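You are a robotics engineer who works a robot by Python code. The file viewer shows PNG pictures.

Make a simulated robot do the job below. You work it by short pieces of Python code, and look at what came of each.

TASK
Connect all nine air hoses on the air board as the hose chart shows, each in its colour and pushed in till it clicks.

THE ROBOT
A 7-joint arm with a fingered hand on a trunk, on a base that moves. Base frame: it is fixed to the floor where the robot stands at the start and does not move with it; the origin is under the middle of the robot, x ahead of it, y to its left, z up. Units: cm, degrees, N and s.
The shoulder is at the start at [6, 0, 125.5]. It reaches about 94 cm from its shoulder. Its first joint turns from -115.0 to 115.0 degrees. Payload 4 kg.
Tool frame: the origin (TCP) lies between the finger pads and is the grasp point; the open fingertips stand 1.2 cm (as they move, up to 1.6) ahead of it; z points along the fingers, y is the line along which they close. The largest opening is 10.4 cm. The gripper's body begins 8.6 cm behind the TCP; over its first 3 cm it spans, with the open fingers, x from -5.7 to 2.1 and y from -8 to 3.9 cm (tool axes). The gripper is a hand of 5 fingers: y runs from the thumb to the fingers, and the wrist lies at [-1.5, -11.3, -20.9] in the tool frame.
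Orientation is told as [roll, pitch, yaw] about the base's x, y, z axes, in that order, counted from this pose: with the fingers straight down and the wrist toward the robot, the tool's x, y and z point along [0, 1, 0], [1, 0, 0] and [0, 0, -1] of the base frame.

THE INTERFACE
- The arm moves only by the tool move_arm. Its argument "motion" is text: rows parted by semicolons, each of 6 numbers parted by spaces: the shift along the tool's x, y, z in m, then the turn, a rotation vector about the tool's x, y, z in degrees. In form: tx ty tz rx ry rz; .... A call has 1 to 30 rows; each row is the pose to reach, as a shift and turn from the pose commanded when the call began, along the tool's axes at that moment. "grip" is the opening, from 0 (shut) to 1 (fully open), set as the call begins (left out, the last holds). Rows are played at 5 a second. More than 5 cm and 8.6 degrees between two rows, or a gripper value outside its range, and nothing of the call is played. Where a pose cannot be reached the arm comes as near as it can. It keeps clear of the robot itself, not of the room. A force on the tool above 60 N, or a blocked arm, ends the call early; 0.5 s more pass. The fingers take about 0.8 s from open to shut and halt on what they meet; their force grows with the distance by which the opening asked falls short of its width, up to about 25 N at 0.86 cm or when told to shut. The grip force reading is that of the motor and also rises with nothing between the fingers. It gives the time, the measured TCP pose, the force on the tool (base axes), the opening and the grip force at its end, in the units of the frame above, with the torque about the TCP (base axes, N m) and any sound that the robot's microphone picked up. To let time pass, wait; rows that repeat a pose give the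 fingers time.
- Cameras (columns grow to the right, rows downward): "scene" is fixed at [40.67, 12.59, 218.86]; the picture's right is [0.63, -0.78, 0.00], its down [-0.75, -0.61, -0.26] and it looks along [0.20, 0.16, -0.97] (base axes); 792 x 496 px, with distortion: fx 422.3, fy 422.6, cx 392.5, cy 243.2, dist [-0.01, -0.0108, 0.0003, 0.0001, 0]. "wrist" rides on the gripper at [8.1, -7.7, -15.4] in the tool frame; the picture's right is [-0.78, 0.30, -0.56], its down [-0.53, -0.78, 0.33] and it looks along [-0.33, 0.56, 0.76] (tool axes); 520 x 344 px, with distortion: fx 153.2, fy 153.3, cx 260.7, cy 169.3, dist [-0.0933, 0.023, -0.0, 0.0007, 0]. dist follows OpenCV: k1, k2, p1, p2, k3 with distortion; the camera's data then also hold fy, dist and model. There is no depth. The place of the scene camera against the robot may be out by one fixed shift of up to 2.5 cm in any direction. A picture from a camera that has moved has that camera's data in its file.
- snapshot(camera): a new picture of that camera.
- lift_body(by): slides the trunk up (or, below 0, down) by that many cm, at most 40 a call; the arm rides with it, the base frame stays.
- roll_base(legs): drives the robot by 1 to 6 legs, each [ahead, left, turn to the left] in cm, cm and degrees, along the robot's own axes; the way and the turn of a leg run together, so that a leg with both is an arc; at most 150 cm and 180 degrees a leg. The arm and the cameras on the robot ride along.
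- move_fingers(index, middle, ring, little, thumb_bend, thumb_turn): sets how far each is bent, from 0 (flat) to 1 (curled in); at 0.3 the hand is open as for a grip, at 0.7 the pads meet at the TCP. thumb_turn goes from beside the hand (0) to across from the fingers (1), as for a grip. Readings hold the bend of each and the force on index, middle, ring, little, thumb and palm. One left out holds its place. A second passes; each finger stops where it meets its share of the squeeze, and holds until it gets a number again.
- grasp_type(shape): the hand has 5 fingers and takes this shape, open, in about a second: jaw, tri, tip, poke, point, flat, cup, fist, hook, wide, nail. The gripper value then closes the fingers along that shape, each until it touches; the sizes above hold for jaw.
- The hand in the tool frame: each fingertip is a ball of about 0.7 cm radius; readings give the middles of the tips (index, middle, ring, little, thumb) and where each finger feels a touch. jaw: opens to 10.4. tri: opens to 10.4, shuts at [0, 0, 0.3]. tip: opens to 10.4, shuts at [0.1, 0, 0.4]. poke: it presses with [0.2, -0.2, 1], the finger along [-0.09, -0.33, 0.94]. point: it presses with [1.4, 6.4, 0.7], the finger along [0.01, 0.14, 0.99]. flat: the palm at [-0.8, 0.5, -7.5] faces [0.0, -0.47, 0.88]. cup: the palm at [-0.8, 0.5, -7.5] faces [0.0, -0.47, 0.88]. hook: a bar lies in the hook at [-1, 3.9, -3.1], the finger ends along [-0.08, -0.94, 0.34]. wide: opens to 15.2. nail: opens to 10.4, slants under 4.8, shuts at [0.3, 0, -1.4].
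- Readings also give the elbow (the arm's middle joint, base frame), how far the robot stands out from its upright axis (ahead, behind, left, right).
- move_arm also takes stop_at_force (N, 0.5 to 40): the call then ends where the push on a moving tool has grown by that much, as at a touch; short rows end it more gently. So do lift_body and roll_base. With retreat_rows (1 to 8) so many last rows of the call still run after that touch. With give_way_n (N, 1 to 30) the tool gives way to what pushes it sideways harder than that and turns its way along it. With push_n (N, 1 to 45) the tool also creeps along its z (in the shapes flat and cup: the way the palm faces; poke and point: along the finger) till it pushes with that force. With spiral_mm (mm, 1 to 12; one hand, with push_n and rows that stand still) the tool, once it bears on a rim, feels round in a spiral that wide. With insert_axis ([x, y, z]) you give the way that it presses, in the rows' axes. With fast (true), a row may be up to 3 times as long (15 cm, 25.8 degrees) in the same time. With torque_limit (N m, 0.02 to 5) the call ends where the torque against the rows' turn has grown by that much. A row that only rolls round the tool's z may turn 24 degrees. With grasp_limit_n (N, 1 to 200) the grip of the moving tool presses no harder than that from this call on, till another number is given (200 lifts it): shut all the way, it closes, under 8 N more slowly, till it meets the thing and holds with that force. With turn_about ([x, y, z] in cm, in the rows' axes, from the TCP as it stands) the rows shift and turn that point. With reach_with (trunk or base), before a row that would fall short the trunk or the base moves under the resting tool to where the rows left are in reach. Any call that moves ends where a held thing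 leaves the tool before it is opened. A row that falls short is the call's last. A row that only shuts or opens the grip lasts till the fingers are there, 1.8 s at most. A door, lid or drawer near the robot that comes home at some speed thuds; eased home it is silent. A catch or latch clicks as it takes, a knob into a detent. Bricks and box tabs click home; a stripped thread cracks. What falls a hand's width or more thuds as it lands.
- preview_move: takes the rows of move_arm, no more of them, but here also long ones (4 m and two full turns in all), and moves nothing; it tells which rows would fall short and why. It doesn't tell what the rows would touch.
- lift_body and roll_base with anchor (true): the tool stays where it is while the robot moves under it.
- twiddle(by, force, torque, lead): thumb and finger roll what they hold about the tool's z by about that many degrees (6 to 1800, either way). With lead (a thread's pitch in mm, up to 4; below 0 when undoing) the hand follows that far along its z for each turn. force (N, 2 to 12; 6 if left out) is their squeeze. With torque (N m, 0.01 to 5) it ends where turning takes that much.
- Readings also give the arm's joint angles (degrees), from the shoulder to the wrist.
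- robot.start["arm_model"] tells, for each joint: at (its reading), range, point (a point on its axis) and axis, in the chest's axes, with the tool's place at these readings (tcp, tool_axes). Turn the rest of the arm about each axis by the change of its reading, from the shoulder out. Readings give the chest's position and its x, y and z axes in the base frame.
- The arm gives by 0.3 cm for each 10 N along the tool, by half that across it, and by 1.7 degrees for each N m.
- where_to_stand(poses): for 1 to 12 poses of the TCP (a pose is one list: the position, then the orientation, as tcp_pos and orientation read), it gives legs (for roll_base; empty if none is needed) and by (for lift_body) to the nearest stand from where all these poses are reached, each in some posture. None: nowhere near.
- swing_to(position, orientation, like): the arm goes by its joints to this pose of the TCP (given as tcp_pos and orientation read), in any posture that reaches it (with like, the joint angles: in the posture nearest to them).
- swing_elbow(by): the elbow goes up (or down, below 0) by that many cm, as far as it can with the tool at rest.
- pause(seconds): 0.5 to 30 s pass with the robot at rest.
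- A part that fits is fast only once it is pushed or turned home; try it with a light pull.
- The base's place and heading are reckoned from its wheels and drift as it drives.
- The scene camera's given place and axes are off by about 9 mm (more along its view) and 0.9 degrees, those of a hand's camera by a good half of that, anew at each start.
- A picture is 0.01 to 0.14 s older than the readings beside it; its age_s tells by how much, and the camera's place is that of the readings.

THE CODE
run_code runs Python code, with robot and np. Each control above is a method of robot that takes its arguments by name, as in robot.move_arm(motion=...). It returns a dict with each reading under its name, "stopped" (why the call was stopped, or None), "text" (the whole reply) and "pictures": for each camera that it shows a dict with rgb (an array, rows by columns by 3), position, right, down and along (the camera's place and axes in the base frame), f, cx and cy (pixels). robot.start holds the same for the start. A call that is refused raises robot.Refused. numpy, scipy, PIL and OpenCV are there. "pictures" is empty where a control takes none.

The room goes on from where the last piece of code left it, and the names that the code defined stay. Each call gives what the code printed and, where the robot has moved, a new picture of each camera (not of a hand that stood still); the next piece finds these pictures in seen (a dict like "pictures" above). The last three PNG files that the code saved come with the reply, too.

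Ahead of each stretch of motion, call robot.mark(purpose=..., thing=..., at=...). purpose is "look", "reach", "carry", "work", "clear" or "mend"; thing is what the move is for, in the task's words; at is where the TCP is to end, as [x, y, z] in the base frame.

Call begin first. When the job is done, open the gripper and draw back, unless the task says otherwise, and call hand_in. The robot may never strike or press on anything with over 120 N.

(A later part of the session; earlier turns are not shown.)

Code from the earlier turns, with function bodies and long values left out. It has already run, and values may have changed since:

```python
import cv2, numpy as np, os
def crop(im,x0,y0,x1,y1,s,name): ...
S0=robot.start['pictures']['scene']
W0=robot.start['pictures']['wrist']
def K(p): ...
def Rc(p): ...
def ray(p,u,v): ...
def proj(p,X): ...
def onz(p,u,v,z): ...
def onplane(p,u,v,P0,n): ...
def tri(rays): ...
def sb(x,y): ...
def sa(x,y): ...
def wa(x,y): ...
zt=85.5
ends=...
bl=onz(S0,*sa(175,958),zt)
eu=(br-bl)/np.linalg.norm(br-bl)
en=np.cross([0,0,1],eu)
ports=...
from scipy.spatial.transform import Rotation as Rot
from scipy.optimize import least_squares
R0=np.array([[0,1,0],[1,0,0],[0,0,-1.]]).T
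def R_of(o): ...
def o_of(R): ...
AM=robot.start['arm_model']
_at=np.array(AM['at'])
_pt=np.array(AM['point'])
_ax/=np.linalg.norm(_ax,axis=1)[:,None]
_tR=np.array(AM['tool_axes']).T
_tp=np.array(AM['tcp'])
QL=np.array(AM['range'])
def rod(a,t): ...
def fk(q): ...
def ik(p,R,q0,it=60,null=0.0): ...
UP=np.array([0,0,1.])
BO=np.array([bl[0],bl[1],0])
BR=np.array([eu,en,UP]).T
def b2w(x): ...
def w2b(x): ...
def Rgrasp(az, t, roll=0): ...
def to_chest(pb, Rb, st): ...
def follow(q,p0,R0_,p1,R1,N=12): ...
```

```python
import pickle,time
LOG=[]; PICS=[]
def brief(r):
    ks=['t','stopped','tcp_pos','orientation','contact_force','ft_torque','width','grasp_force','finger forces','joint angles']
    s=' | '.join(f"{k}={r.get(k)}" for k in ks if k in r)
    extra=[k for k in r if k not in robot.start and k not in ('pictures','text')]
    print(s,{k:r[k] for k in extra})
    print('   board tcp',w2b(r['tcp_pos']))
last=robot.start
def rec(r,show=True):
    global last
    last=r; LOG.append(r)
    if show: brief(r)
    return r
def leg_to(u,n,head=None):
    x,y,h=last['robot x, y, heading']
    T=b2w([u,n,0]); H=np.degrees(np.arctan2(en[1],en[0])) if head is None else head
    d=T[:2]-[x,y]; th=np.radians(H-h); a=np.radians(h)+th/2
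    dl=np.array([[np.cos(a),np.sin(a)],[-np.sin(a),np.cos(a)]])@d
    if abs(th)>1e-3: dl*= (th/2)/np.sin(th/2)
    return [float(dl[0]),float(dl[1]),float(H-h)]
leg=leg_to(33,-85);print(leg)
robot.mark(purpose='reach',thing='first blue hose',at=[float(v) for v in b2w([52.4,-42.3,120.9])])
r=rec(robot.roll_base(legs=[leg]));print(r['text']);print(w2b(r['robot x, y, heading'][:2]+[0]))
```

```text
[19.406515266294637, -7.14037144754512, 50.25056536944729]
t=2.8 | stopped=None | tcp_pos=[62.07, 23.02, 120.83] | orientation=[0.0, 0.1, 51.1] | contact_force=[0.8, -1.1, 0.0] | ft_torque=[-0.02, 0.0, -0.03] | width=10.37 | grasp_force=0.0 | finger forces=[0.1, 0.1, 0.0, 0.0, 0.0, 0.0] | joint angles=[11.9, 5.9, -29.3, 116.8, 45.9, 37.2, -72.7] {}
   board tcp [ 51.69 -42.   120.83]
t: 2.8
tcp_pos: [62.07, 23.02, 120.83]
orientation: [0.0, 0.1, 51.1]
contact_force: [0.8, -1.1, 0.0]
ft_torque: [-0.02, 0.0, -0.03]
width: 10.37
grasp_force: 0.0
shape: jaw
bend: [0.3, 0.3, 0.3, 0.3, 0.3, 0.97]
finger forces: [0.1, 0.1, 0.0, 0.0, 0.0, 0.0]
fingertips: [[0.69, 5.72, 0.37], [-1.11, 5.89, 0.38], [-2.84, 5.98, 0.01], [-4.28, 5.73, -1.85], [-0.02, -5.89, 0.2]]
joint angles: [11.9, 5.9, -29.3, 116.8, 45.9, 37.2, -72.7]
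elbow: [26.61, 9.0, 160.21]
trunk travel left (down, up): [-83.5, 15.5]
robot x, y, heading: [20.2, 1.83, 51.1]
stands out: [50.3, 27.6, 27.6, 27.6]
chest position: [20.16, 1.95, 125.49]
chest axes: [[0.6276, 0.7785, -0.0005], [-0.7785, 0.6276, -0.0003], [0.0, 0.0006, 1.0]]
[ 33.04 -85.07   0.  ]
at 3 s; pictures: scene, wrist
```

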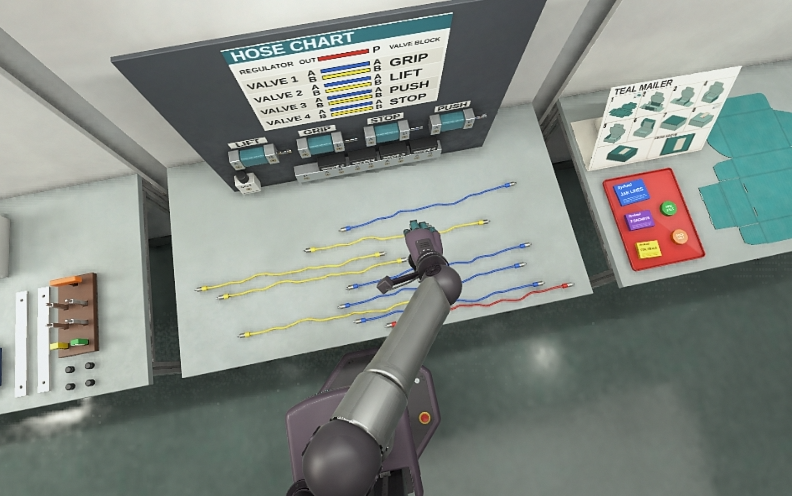

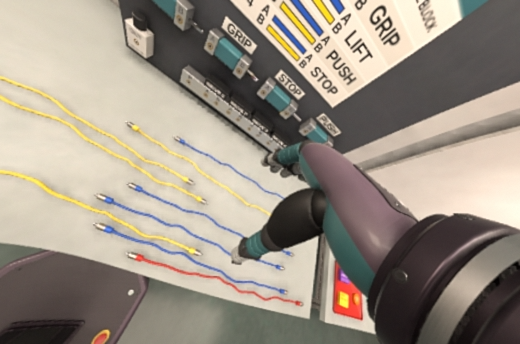

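```python
def keep(tag,pics=None):
    pics=pics or seen
    PICS.append(dict(tag=tag,pics=dict(pics),r={k:v for k,v in last.items() if k!='pictures'})); return PICS[-1]
keep('stand')
W1=seen['wrist'];S1=seen['scene']
print({k:v for k,v in W1.items() if k!='rgb'})
crop(W1['rgb'],110,0,350,190,7,'a.png')
crop(W1['rgb'],80,110,320,320,6,'b.png')
s=robot.snapshot(camera='wrist'); print(s.keys()); w=s['pictures']['wrist']['rgb'].astype(float); print(np.abs(w-W1['rgb']).mean())
s=robot.snapshot(camera='scene'); w=s['pictures']['scene']['rgb'].astype(float); print(np.abs(w-S1['rgb']).mean(), np.abs(S0['rgb'].astype(float)-S1['rgb'])[:150].mean())
```

```text
{'position': array([ 50.81,  22.23, 136.4 ]), 'right': array([ 0.79, -0.26,  0.56]), 'down': array([-0.07, -0.94, -0.33]), 'along': array([ 0.61,  0.22, -0.76]), 'f': 153.2, 'cx': 260.7, 'cy': 169.3, 'fy': 153.3, 'dist': array([-0.09,  0.02, -0.  ,  0.  ,  0.  ]), 'model': 'radial', 'age_s': 0.113}
dict_keys(['stopped', 'text', 'taken', 'pictures'])
16.737237254025043
0.7980918051482567 4.649110549943884
at 3 s; pictures: a.png, b.png
```

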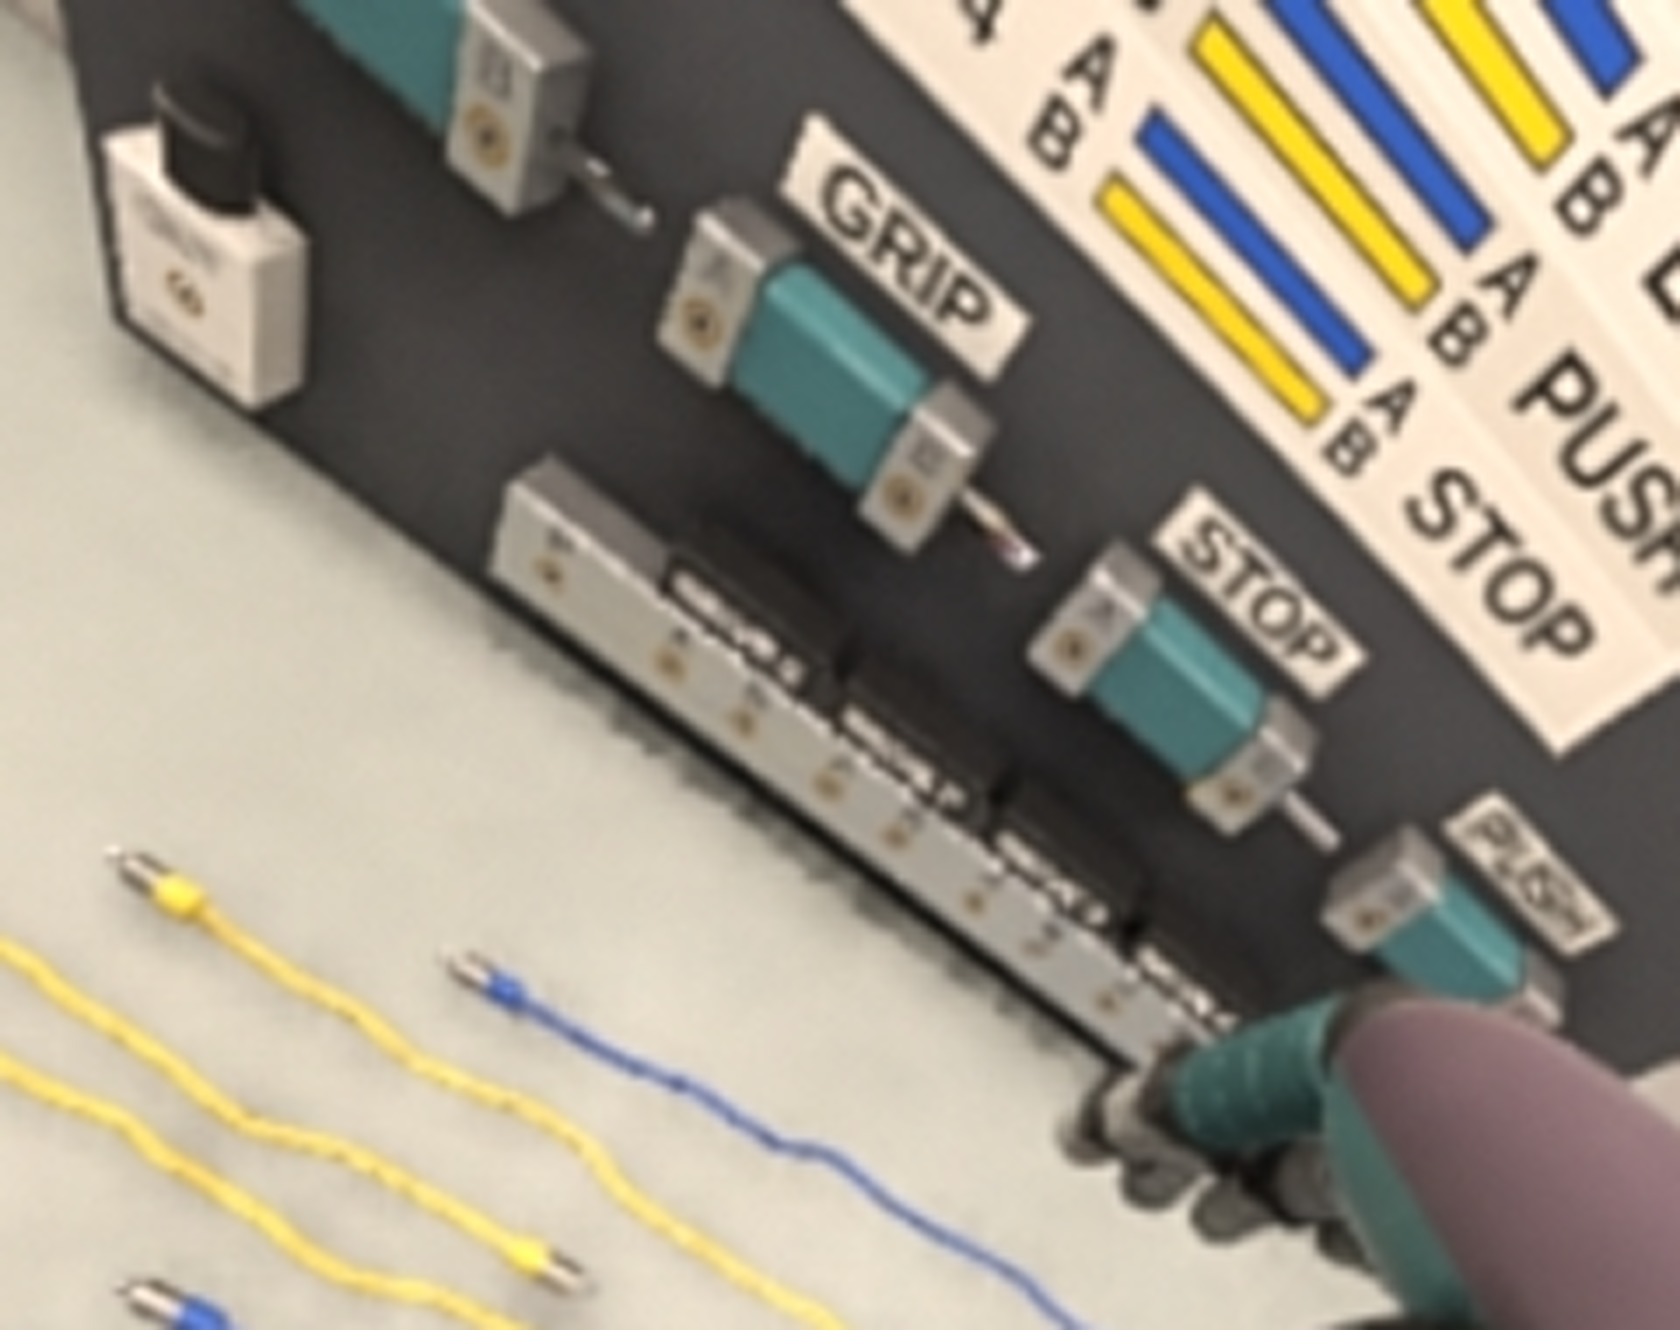

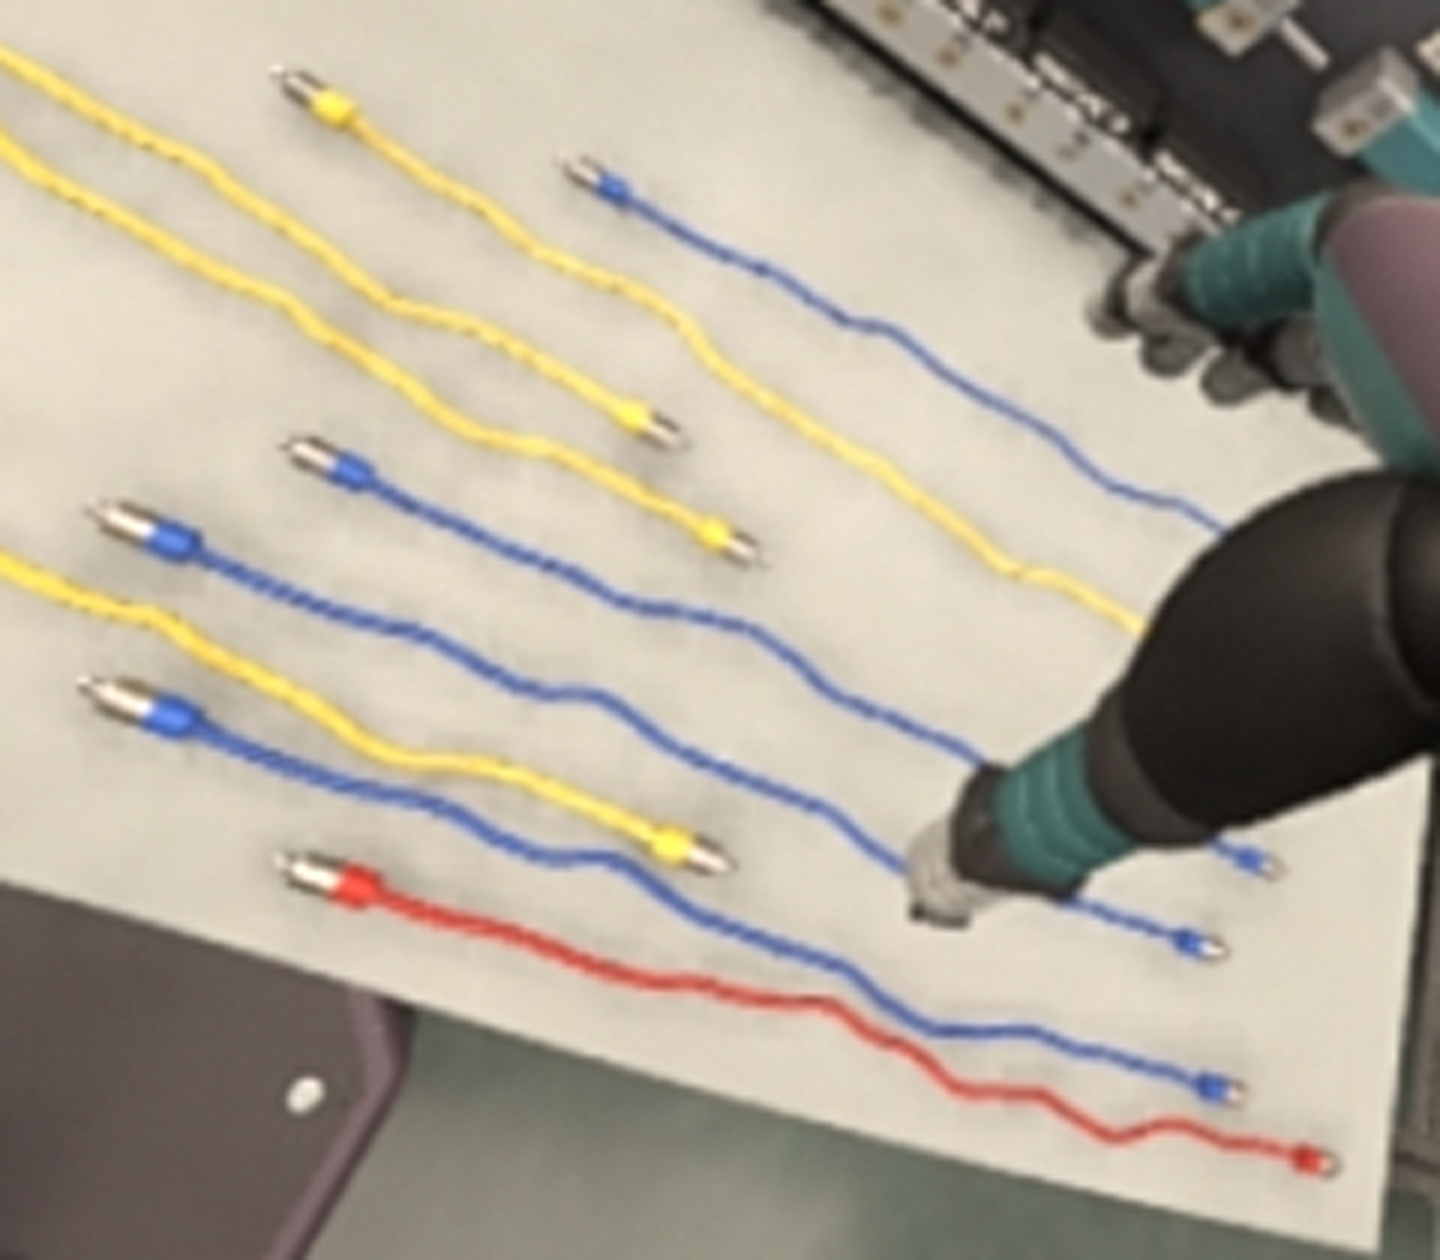

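```python
def cur(): return np.array(last['tcp_pos'],float),R_of(last['orientation'])
def rows_of(poses,p0=None,R0_=None):
    if p0 is None: p0,R0_=cur()
    out=[]
    for p,R in poses:
        t=R0_.T@(p-p0)/100; rv=np.degrees(Rot.from_matrix(R0_.T@R).as_rotvec())
        out.append(' '.join(f'{v:.5f}' for v in t)+' '+' '.join(f'{v:.3f}' for v in rv))
    return '; '.join(out)
def path(wps,step=4.0,astep=7.5,start=None,smooth=True,ease=True):
    # wps: list of (p,R) in the world; rounded corners, eased ends
    pts=[start or cur()]+list(wps); dense=[]
    for (pa,Ra),(pb,Rb) in zip(pts[:-1],pts[1:]):
        rv=Rot.from_matrix(Rb@Ra.T).as_rotvec()
        L=max(np.linalg.norm(pb-pa)/step,np.degrees(np.linalg.norm(rv))/astep); n=max(2,int(np.ceil(L*10)))
        for s in np.arange(n)/n: dense.append((pa+(pb-pa)*s,Rot.from_rotvec(rv*s).as_matrix()@Ra))
    dense.append(pts[-1])
    P=np.array([d[0] for d in dense]);Q=Rot.from_matrix(np.array([d[1] for d in dense])).as_quat()
    for i in range(1,len(Q)):
        if Q[i]@Q[i-1]<0: Q[i]*=-1
    if smooth and len(wps)>1:
        for _ in range(60):
            P[1:-1]=.5*P[1:-1]+.25*(P[2:]+P[:-2]);Q[1:-1]=.5*Q[1:-1]+.25*(Q[2:]+Q[:-2])
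    Rs=Rot.from_quat(Q)
    ds=np.maximum(np.linalg.norm(np.diff(P,axis=0),axis=1)/step,np.degrees((Rs[1:]*Rs[:-1].inv()).magnitude())/astep)+1e-9
    S=np.r_[0,np.cumsum(ds)];L=S[-1]
    n=max(1,int(np.ceil(L+(1.0 if ease and L>1 else 0))))
    w=np.ones(n)
    if ease and n>=3: w[0]=w[-1]=.5
    ss=np.cumsum(w)/w.sum()*L
    return [(np.array([np.interp(s,S,P[:,k]) for k in range(3)]),Rot.from_quat([np.interp(s,S,Q[:,k]) for k in range(4)]).as_matrix()) for s in ss]
def BP(pb,az,t=33,roll=0): return b2w(pb),BR@Rgrasp(az,t,roll)
def preview(wps,**k):
    ps=path(wps,**k); 
    if len(ps)>30: ps=[ps[int(i)] for i in np.linspace(0,len(ps)-1,30)]
    r=robot.preview_move(motion=rows_of(ps)); print(len(ps),r['text']); return r
def go(wps,step=4.0,astep=7.5,show=True,**kw):
    ps=path(wps,step,astep); base=cur()
    while ps:
        k=len(ps) if len(ps)<=30 else (len(ps)+1)//2 if len(ps)<=60 else 30
        r=rec(robot.move_arm(motion=rows_of(ps[:k],*base),**kw),show=False); base=ps[k-1]; ps=ps[k:]
        if r['stopped']: break
    if show: brief(r)
    p,R=cur(); print('   miss',BR.T@(p-wps[-1][0]),np.degrees(Rot.from_matrix(R@wps[-1][1].T).magnitude()).round(2))
    return r
def mark(purpose,thing,at): robot.mark(purpose=purpose,thing=thing,at=[round(float(v),1) for v in at])
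T=BP((40,-27,106),90,25)
preview([T,BP((35,-20.5,87),90),BP((42,-14,96),0),BP((42,-8,96),0)])
mark('reach','blue hose plug',T[0])
r=rec(robot.grasp_type(shape='tip'));print(r['text'])
```

```text
25 every row is in reach
fingertips at the last pose, as now bent (base frame): [[81.3, 52.1, 96.2], [80.5, 50.9, 95.2], [79.4, 49.7, 94.6], [77.8, 48.0, 95.4], [71.9, 59.1, 95.9]]
t=3.7 | stopped=None | tcp_pos=[62.11, 23.04, 120.82] | orientation=[0.0, 0.1, 51.1] | contact_force=[-0.3, -0.1, 0.0] | ft_torque=[-0.01, -0.01, 0.03] | width=10.34 | grasp_force=0.0 | finger forces=[0.0, 0.1, 0.0, 0.0, 0.1, 0.0] | joint angles=[11.8, 5.9, -29.3, 116.8, 45.9, 37.2, -72.7] {}
   board tcp [ 51.7  -41.96 120.82]
t: 3.7
tcp_pos: [62.11, 23.04, 120.82]
orientation: [0.0, 0.1, 51.1]
contact_force: [-0.3, -0.1, 0.0]
ft_torque: [-0.01, -0.01, 0.03]
width: 10.34
grasp_force: 0.0
shape: tip
bend: [0.31, 0.92, 0.93, 0.93, 0.3, 0.97]
finger forces: [0.0, 0.1, 0.0, 0.0, 0.1, 0.0]
fingertips: [[0.07, 5.79, 0.31], [-0.94, -0.37, -4.6], [-2.48, -0.66, -5.21], [-3.7, -0.87, -5.56], [-0.02, -5.89, 0.2]]
joint angles: [11.8, 5.9, -29.3, 116.8, 45.9, 37.2, -72.7]
elbow: [26.61, 9.0, 160.21]
trunk travel left (down, up): [-83.5, 15.5]
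robot x, y, heading: [20.2, 1.84, 51.1]
stands out: [49.4, 27.6, 27.6, 27.6]
chest position: [20.2, 1.97, 125.49]
chest axes: [[0.6277, 0.7784, -0.0007], [-0.7784, 0.6277, -0.0002], [0.0003, 0.0007, 1.0]]
at 4 s; pictures: scene, wrist
```

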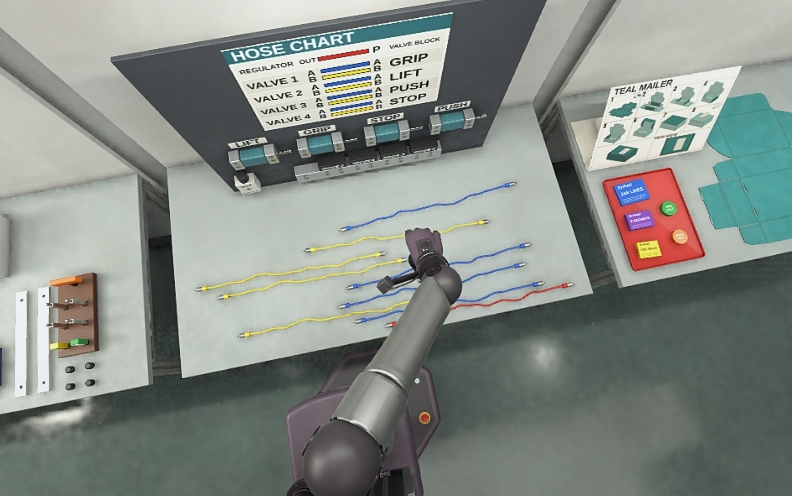

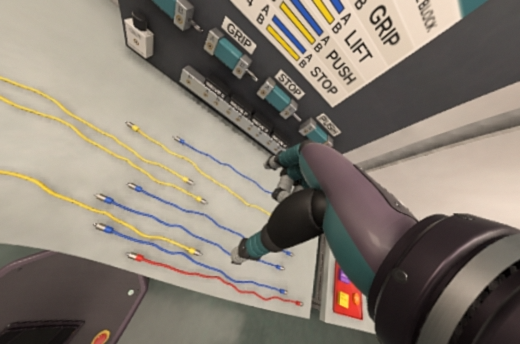

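```python
keep('tip')
T=BP((42,-28,104),90,28)
mark('reach','blue hose plug',T[0])
r=go([T],grip=0.35);print(r['fingertips'],r['bend'])
```

```text
t=6.4 | stopped=None | tcp_pos=[63.51, 39.89, 104.11] | orientation=[27.9, 0.2, 50.2] | contact_force=[-0.3, -0.2, 0.1] | ft_torque=[-0.05, 0.0, 0.02] | width=3.68 | grasp_force=0.1 | finger forces=[0.1, 0.0, 0.1, 0.0, 0.1, 0.0] | joint angles=[19.1, 44.5, -11.6, 101.3, 86.1, 44.3, -87.0] {"joints allow a turn about the tool's z of": [200.0, -160.0]}
   board tcp [ 42.01 -28.11 104.11]
   miss [ 0.01 -0.11  0.11] 0.23
[[-0.01, 2.53, 0.45], [-0.9, -0.35, -4.66], [-2.59, -0.68, -5.5], [-3.61, -0.79, -6.2], [-0.01, -2.61, 0.38]] [0.56, 0.93, 0.95, 0.96, 0.55, 1.0]
at 6 s; pictures: scene, wrist
```

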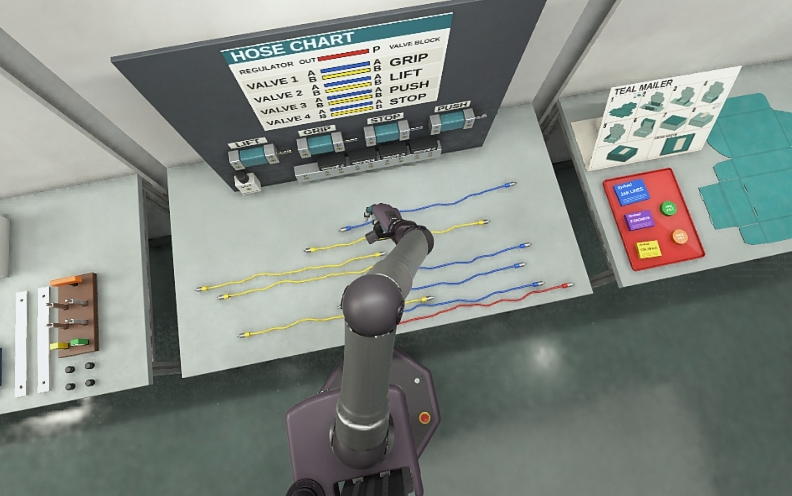

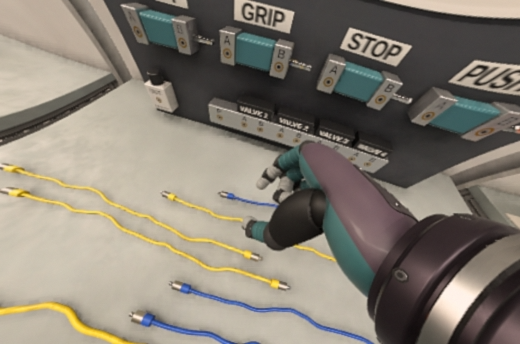

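```python
keep('app1');W2=seen['wrist']
crop(W2['rgb'],110,0,330,160,8,'a.png');crop(W2['rgb'],300,40,520,190,8,'b.png');crop(W2['rgb'],110,130,340,340,6,'c.png')
```

```text
at 6 s; pictures: a.png, b.png, c.png
```

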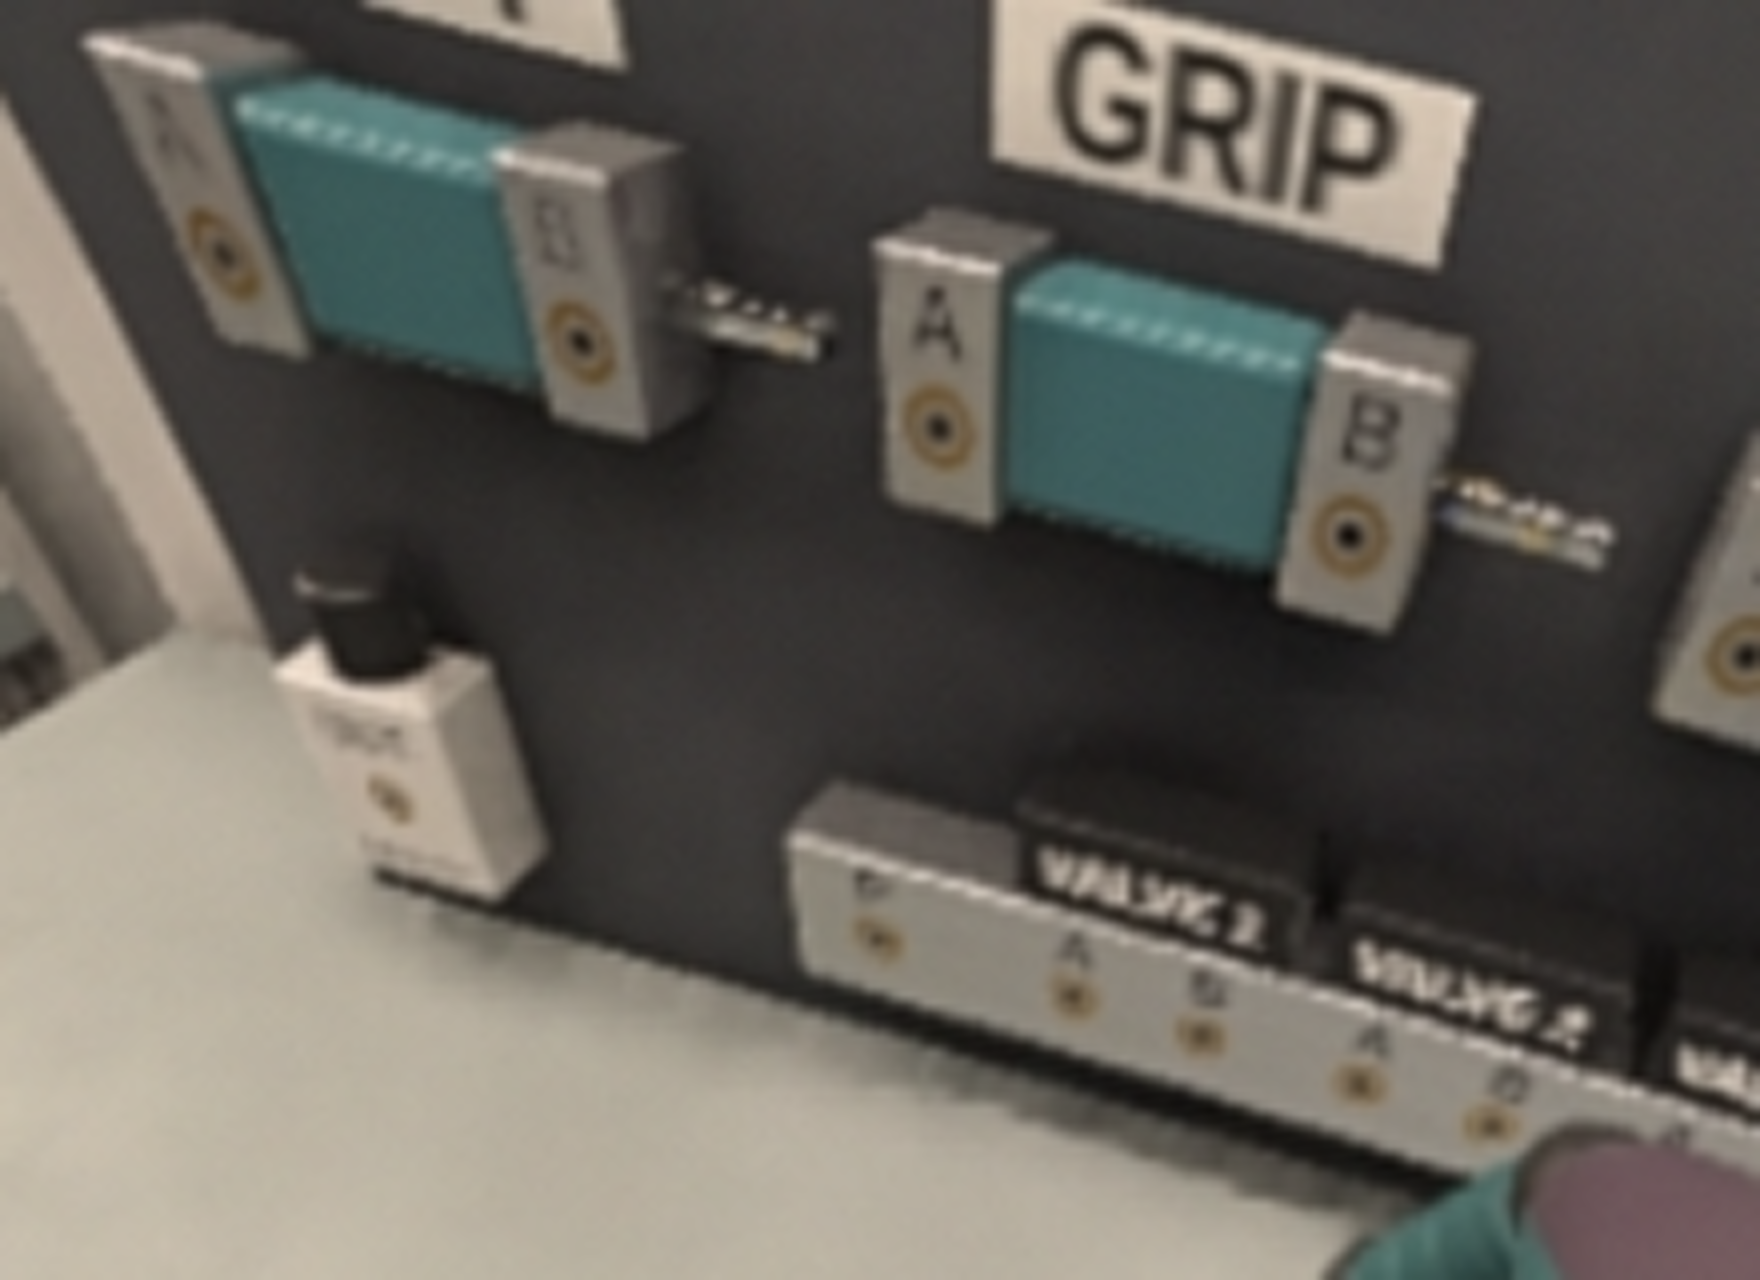

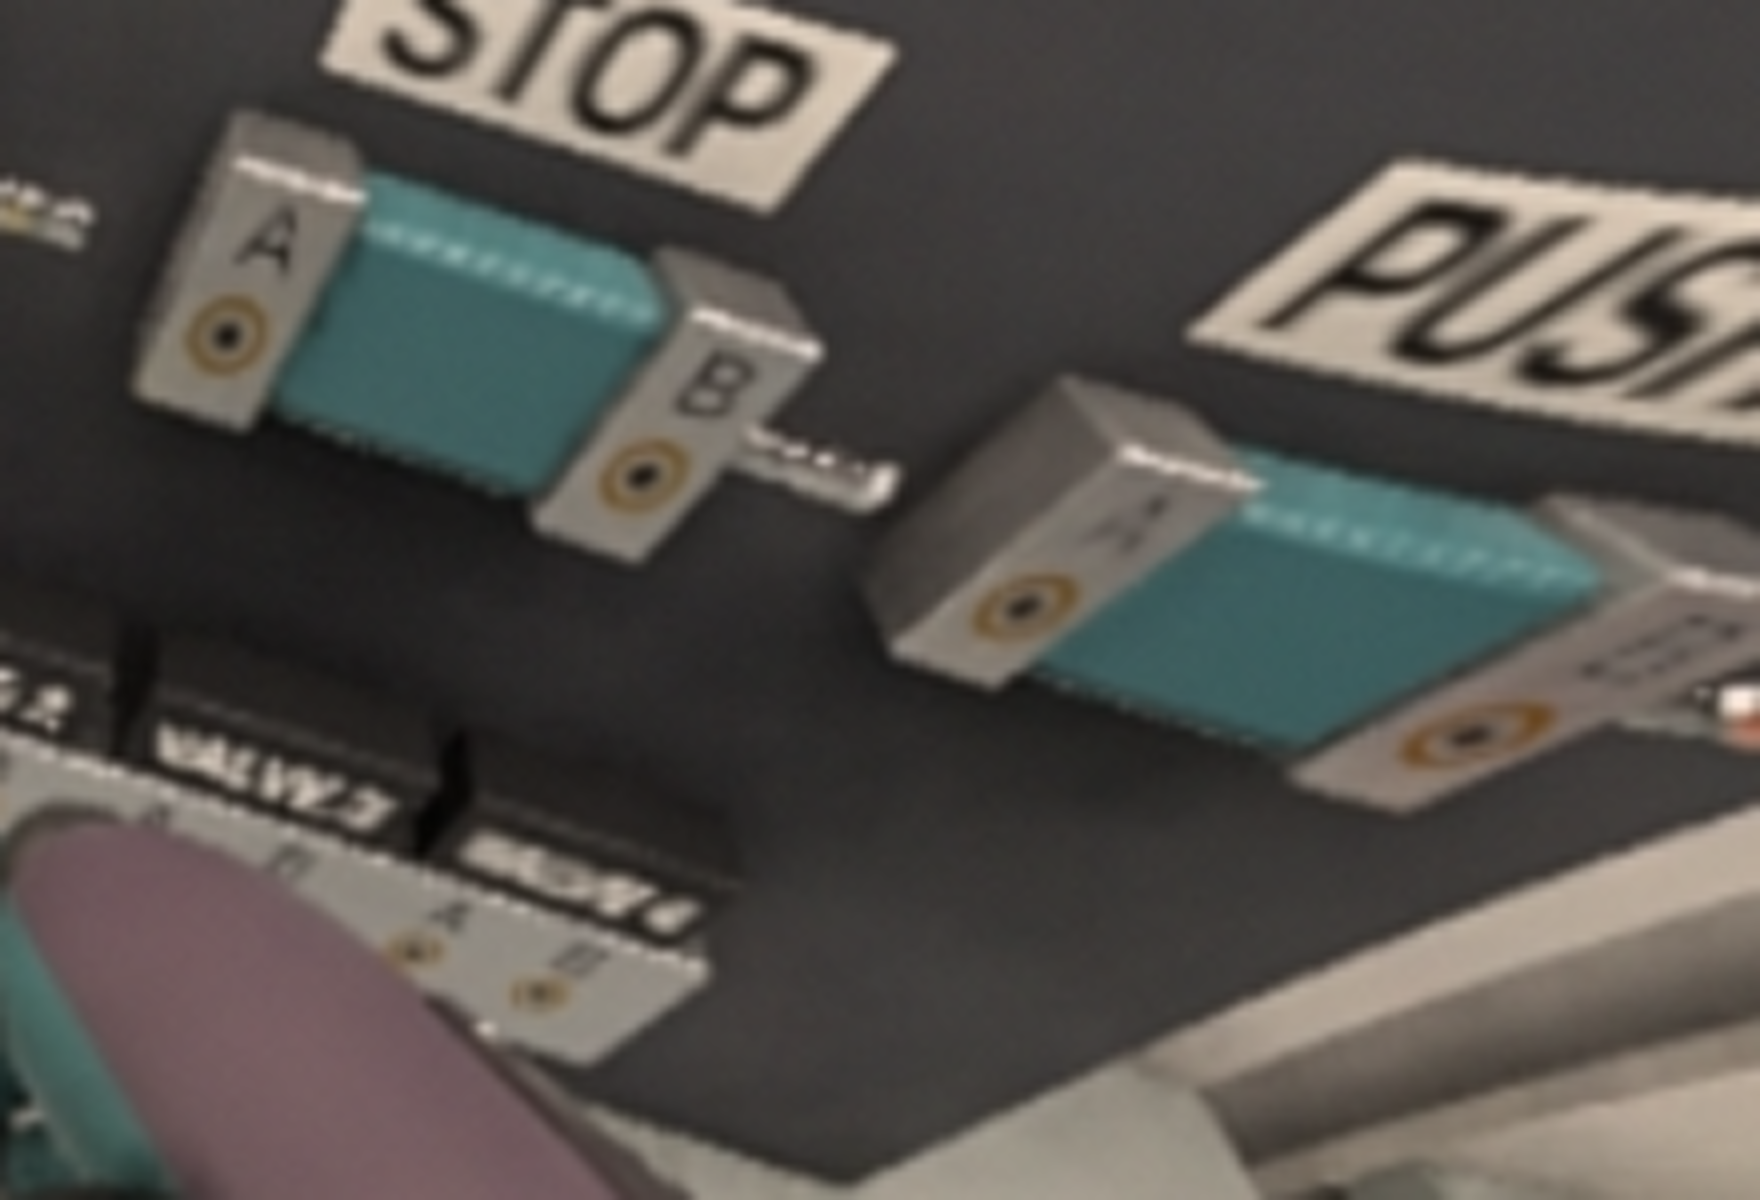

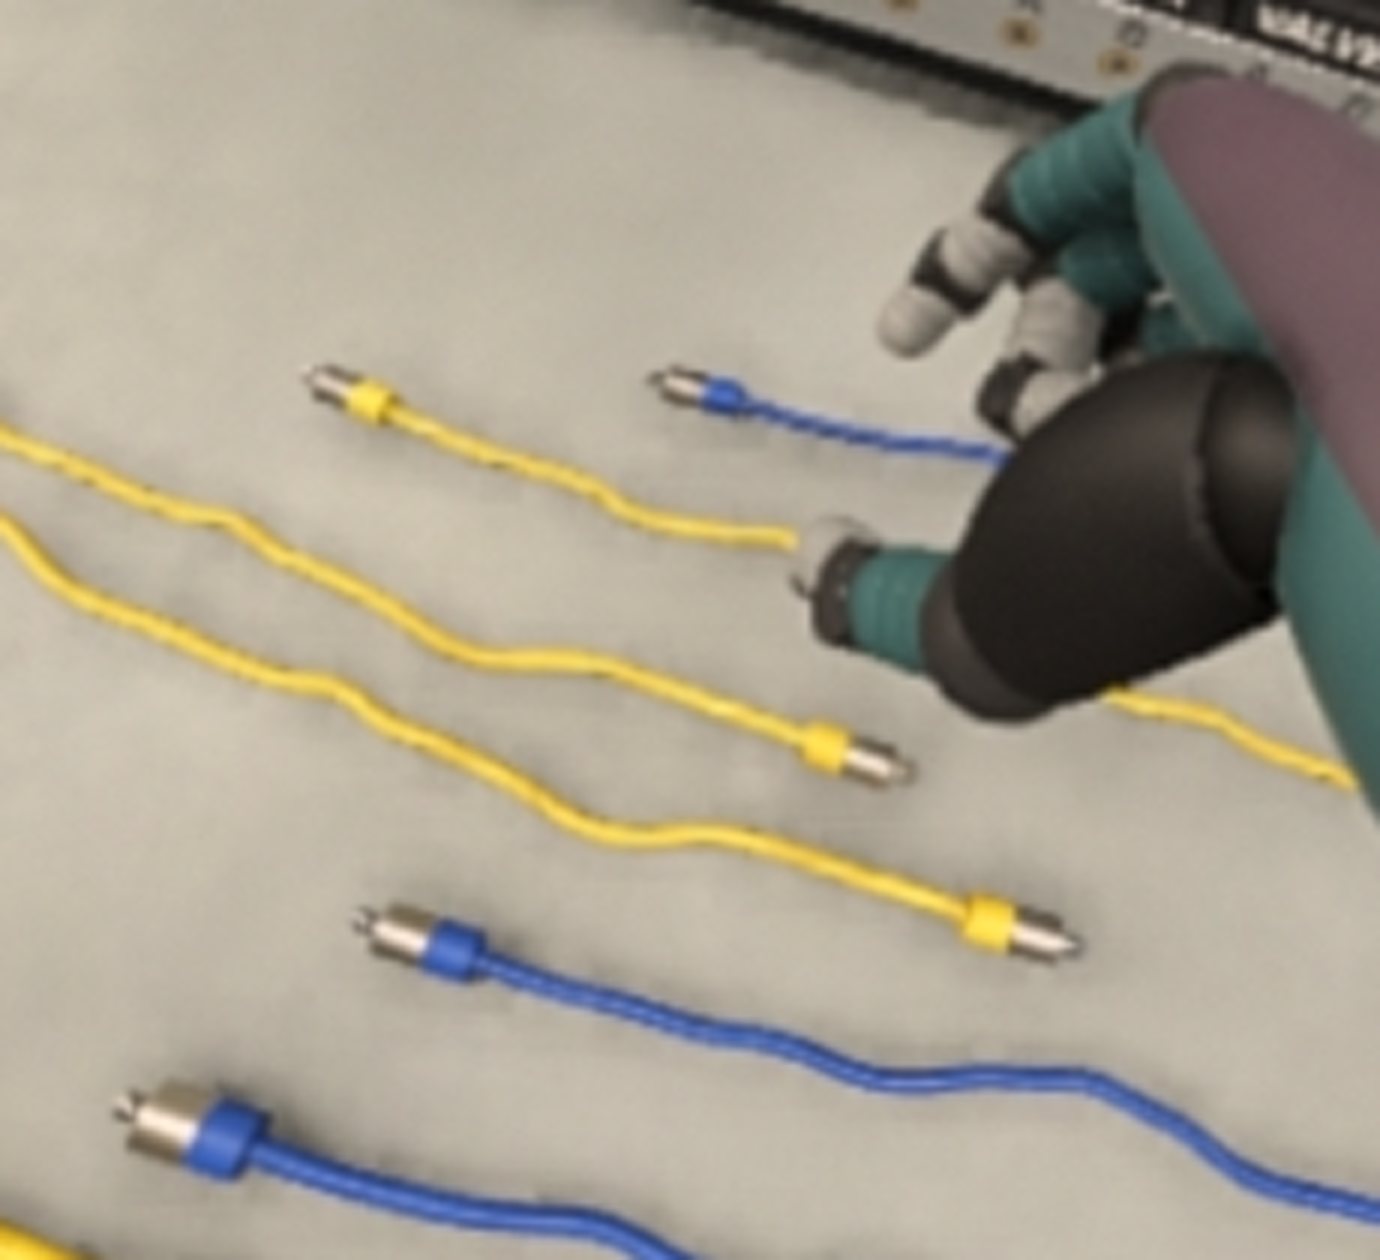

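```python
from scipy.ndimage import gaussian_filter
def rays(p,uv):
    uv=np.array(uv,float).reshape(-1,1,2)
    x=cv2.undistortPointsIter(uv,K(p),np.array(p['dist'],float),None,None,(cv2.TERM_CRITERIA_COUNT|cv2.TERM_CRITERIA_EPS,30,1e-9))[:,0]
    d=np.c_[x,np.ones(len(x))]@Rc(p).T; return d/np.linalg.norm(d,axis=1)[:,None]
def lin(im): return (im.astype(float)/255)**2.2
def fitring(p,X,uv0=None,rad=(0.27,0.55,0.9),ret=False,sig=0.7,mask=None):
    c0=proj(p,X)[0]; A=np.array([(proj(p,X+.3*BR[:,0])[0]-proj(p,X-.3*BR[:,0])[0])/.6,(proj(p,X+.3*UP)[0]-proj(p,X-.3*UP)[0])/.6]).T
    if uv0 is None: uv0=c0
    Ai=np.linalg.inv(A); h=int(np.abs(A).sum(1).max()*1.3+4); H,W=p['rgb'].shape[:2]
    for it in range(2):
        x0,y0=int(round(uv0[0]))-h,int(round(uv0[1]))-h
        if x0<0 or y0<0 or x0+2*h+1>W or y0+2*h+1>H: return None
        patch=p['rgb'][y0:y0+2*h+1,x0:x0+2*h+1].astype(float)
        ss=4; g=(np.arange((2*h+1)*ss)+.5)/ss-.5; GX,GY=np.meshgrid(g+x0,g+y0)
        px,py=np.meshgrid(np.arange(2*h+1)+x0,np.arange(2*h+1)+y0)
        q=np.stack([px-uv0[0],py-uv0[1]],-1)@Ai.T
        sv=np.linalg.svd(A)[1]
        M=np.hypot(q[...,0]/(1.15+.3/sv[0]),q[...,1]/(1.15+.8/sv[1]))<1
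        def model(c):
            q=np.stack([GX-c[0],GY-c[1]],-1)@Ai.T; r=np.hypot(q[...,0],q[...,1]); e=.06
            f=lambda R_: np.clip((R_-r)/e+.5,0,1)
            L=[f(rad[0]),f(rad[2])-f(rad[1])]
            L=[gaussian_filter(l,sig*ss).reshape(2*h+1,ss,2*h+1,ss).mean((1,3))[M] for l in L]
            D=np.c_[np.ones(M.sum()),L[0],L[1]]; co=np.linalg.lstsq(D,patch[M],rcond=None)[0]
            return (D@co-patch[M]).ravel(),co
        s=least_squares(lambda c:model(c+uv0)[0],np.zeros(2),diff_step=None,x_scale=1,jac=lambda c:np.array([(model(c+uv0+d)[0]-model(c+uv0-d)[0])/.1 for d in np.eye(2)*.05]).T,max_nfev=15)
        uv0=uv0+s.x
    res,co=model(uv0)
    return uv0,np.sqrt((res**2).mean()),co
def px(x,y,x0,y0,s): return np.array([x0+(x+.5)/s-.5,y0+(y+.5)/s-.5])
o2={k:px(*v,110,0,8) for k,v in {'LA':(224,254),'LB':(580,342),'GA':(938,426),'GB':(1350,536),'OUT':(391,798),'P':(878,938),'1A':(1073,996),'1B':(1201,1036),'2A':(1359,1084),'2B':(1492,1124)}.items()}
o2.update({k:px(*v,300,40,8) for k,v in {'SA':(228,335),'SB':(644,476),'PA':(1024,607),'PB':(1472,735),'4A':(414,951),'4B':(540,992)}.items()})
o1={k:px(*v,110,0,7) for k,v in {'LB':(486,135),'GA':(701,322),'GB':(903,496),'SA':(1074,648),'SB':(1235,793),'PA':(1366,918),'OUT':(185,292),'P':(551,570),'1A':(670,661),'1B':(744,718),'2A':(829,782),'2B':(898,834),'3A':(975,901),'3B':(1038,946),'4A':(1108,997)}.items()}
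oS={k:np.array(sa(*v)) for k,v in ports.items()}
PX={}
for k in ports:
    rr=[ray(S0,*oS[k])]+[ray(p,*o[k]) for p,o in((W1,o1),(W2,o2)) if k in o]
    X,e=tri(rr);PX[k]=X;print(k,w2b(X),np.round(e,2), w2b(tri(rr[1:])[0]) if len(rr)>2 else '')
for rad in [(0.25,0.5,0.85),(0.27,0.55,0.9),(0.25,0.55,0.95),(0.25,0.6,0.95),(0.3,0.6,1.0)]:
    print(rad,[round(fitring(W2,PX[k],o2[k],rad)[1],2) for k in('GA','GB','SA','SB','PA')])
for sg in (0.4,0.55,0.7,0.85): print(sg,[round(fitring(W2,PX[k],o2[k],(0.25,0.55,0.95),sig=sg)[1],2) for k in('GA','GB','SA','SB','PA')])
print(fitring(W2,PX['SA'],o2['SA'],(0.25,0.55,0.95)),o2['SA'])
```

```text
OUT [ 6.53 -6.11 95.26] [1.73 1.07 0.66] [ 5.03 -5.84 94.18]
P [24.4  -4.59 93.69] [1.46 0.97 0.49] [22.55 -2.57 91.3 ]
1A [31.23 -3.91 92.91] [1.27 0.94 0.34] [29.24  0.29 88.69]
1B [35.78 -3.51 92.43] [1.15 0.9  0.26] [35.18 -3.39 92.12]
2A [41.32 -3.09 92.04] [0.93 0.91 0.08] [ 41.48 -17.56 105.42]
2B [45.99 -3.02 92.05] [0.7  0.86 0.19] [ 44.82 -13.14 101.39]
3A [51.67 -1.95 90.3 ] [0.52 0.52] 
3B [56.29 -2.13 90.72] [0.48 0.48] 
4A [61.58 -3.34 92.52] [0.34 0.84 0.55] [58.72 -8.88 97.54]
4B [66.43 -3.55 92.98] [0.19 0.19] 
LA [  9.11  -5.82 110.86] [0.98 0.98] 
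LB [ 18.28  -5.48 110.24] [1.41 0.94 0.5 ] [ 17.86  -6.09 110.2 ]
GA [ 27.44  -4.95 109.86] [1.21 0.88 0.41] [ 27.39  -6.32 110.3 ]
GB [ 37.39  -4.39 109.44] [0.93 0.87 0.25] [ 37.39  -7.43 110.81]
SA [ 46.85  -4.11 109.22] [0.53 0.79 0.34] [ 46.09  -8.72 111.42]
SB [ 56.88  -4.16 109.23] [0.33 0.77 0.47] [ 55.19  -8.26 111.18]
PA [ 66.31  -4.11 109.13] [0.32 0.79 0.54] [ 63.91  -7.8  110.87]
PB [ 76.35  -4.27 109.56] [0.17 0.17] 
(0.25, 0.5, 0.85) [np.float64(3.79), np.float64(4.84), np.float64(5.36), np.float64(4.87), np.float64(5.96)]
(0.27, 0.55, 0.9) [np.float64(2.73), np.float64(3.15), np.float64(3.61), np.float64(3.83), np.float64(5.17)]
(0.25, 0.55, 0.95) [np.float64(3.96), np.float64(3.81), np.float64(4.36), np.float64(5.12), np.float64(6.04)]
(0.25, 0.6, 0.95) [np.float64(5.09), np.float64(4.73), np.float64(5.21), np.float64(6.19), np.float64(6.87)]
(0.3, 0.6, 1.0) [np.float64(5.45), np.float64(5.12), np.float64(5.47), np.float64(6.33), np.float64(6.97)]
0.4 [np.float64(6.6), np.float64(6.32), np.float64(6.88), np.float64(7.77), np.float64(8.09)]
0.55 [np.float64(5.33), np.float64(5.05), np.float64(5.62), np.float64(6.44), np.float64(7.03)]
0.7 [np.float64(3.96), np.float64(3.81), np.float64(4.36), np.float64(5.12), np.float64(6.04)]
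0.85 [np.float64(3.09), np.float64(3.39), np.float64(3.71), np.float64(4.25), np.float64(5.42)]
(array([327.96,  81.51]), np.float64(4.355120638913963), array([[ 129.57,  121.77,  109.25],
       [-143.41, -141.55, -135.06],
       [ -26.73,  -37.85,  -53.9 ]])) [328.06  81.44]
at 6 s; pictures: none, as the robot has not moved
```

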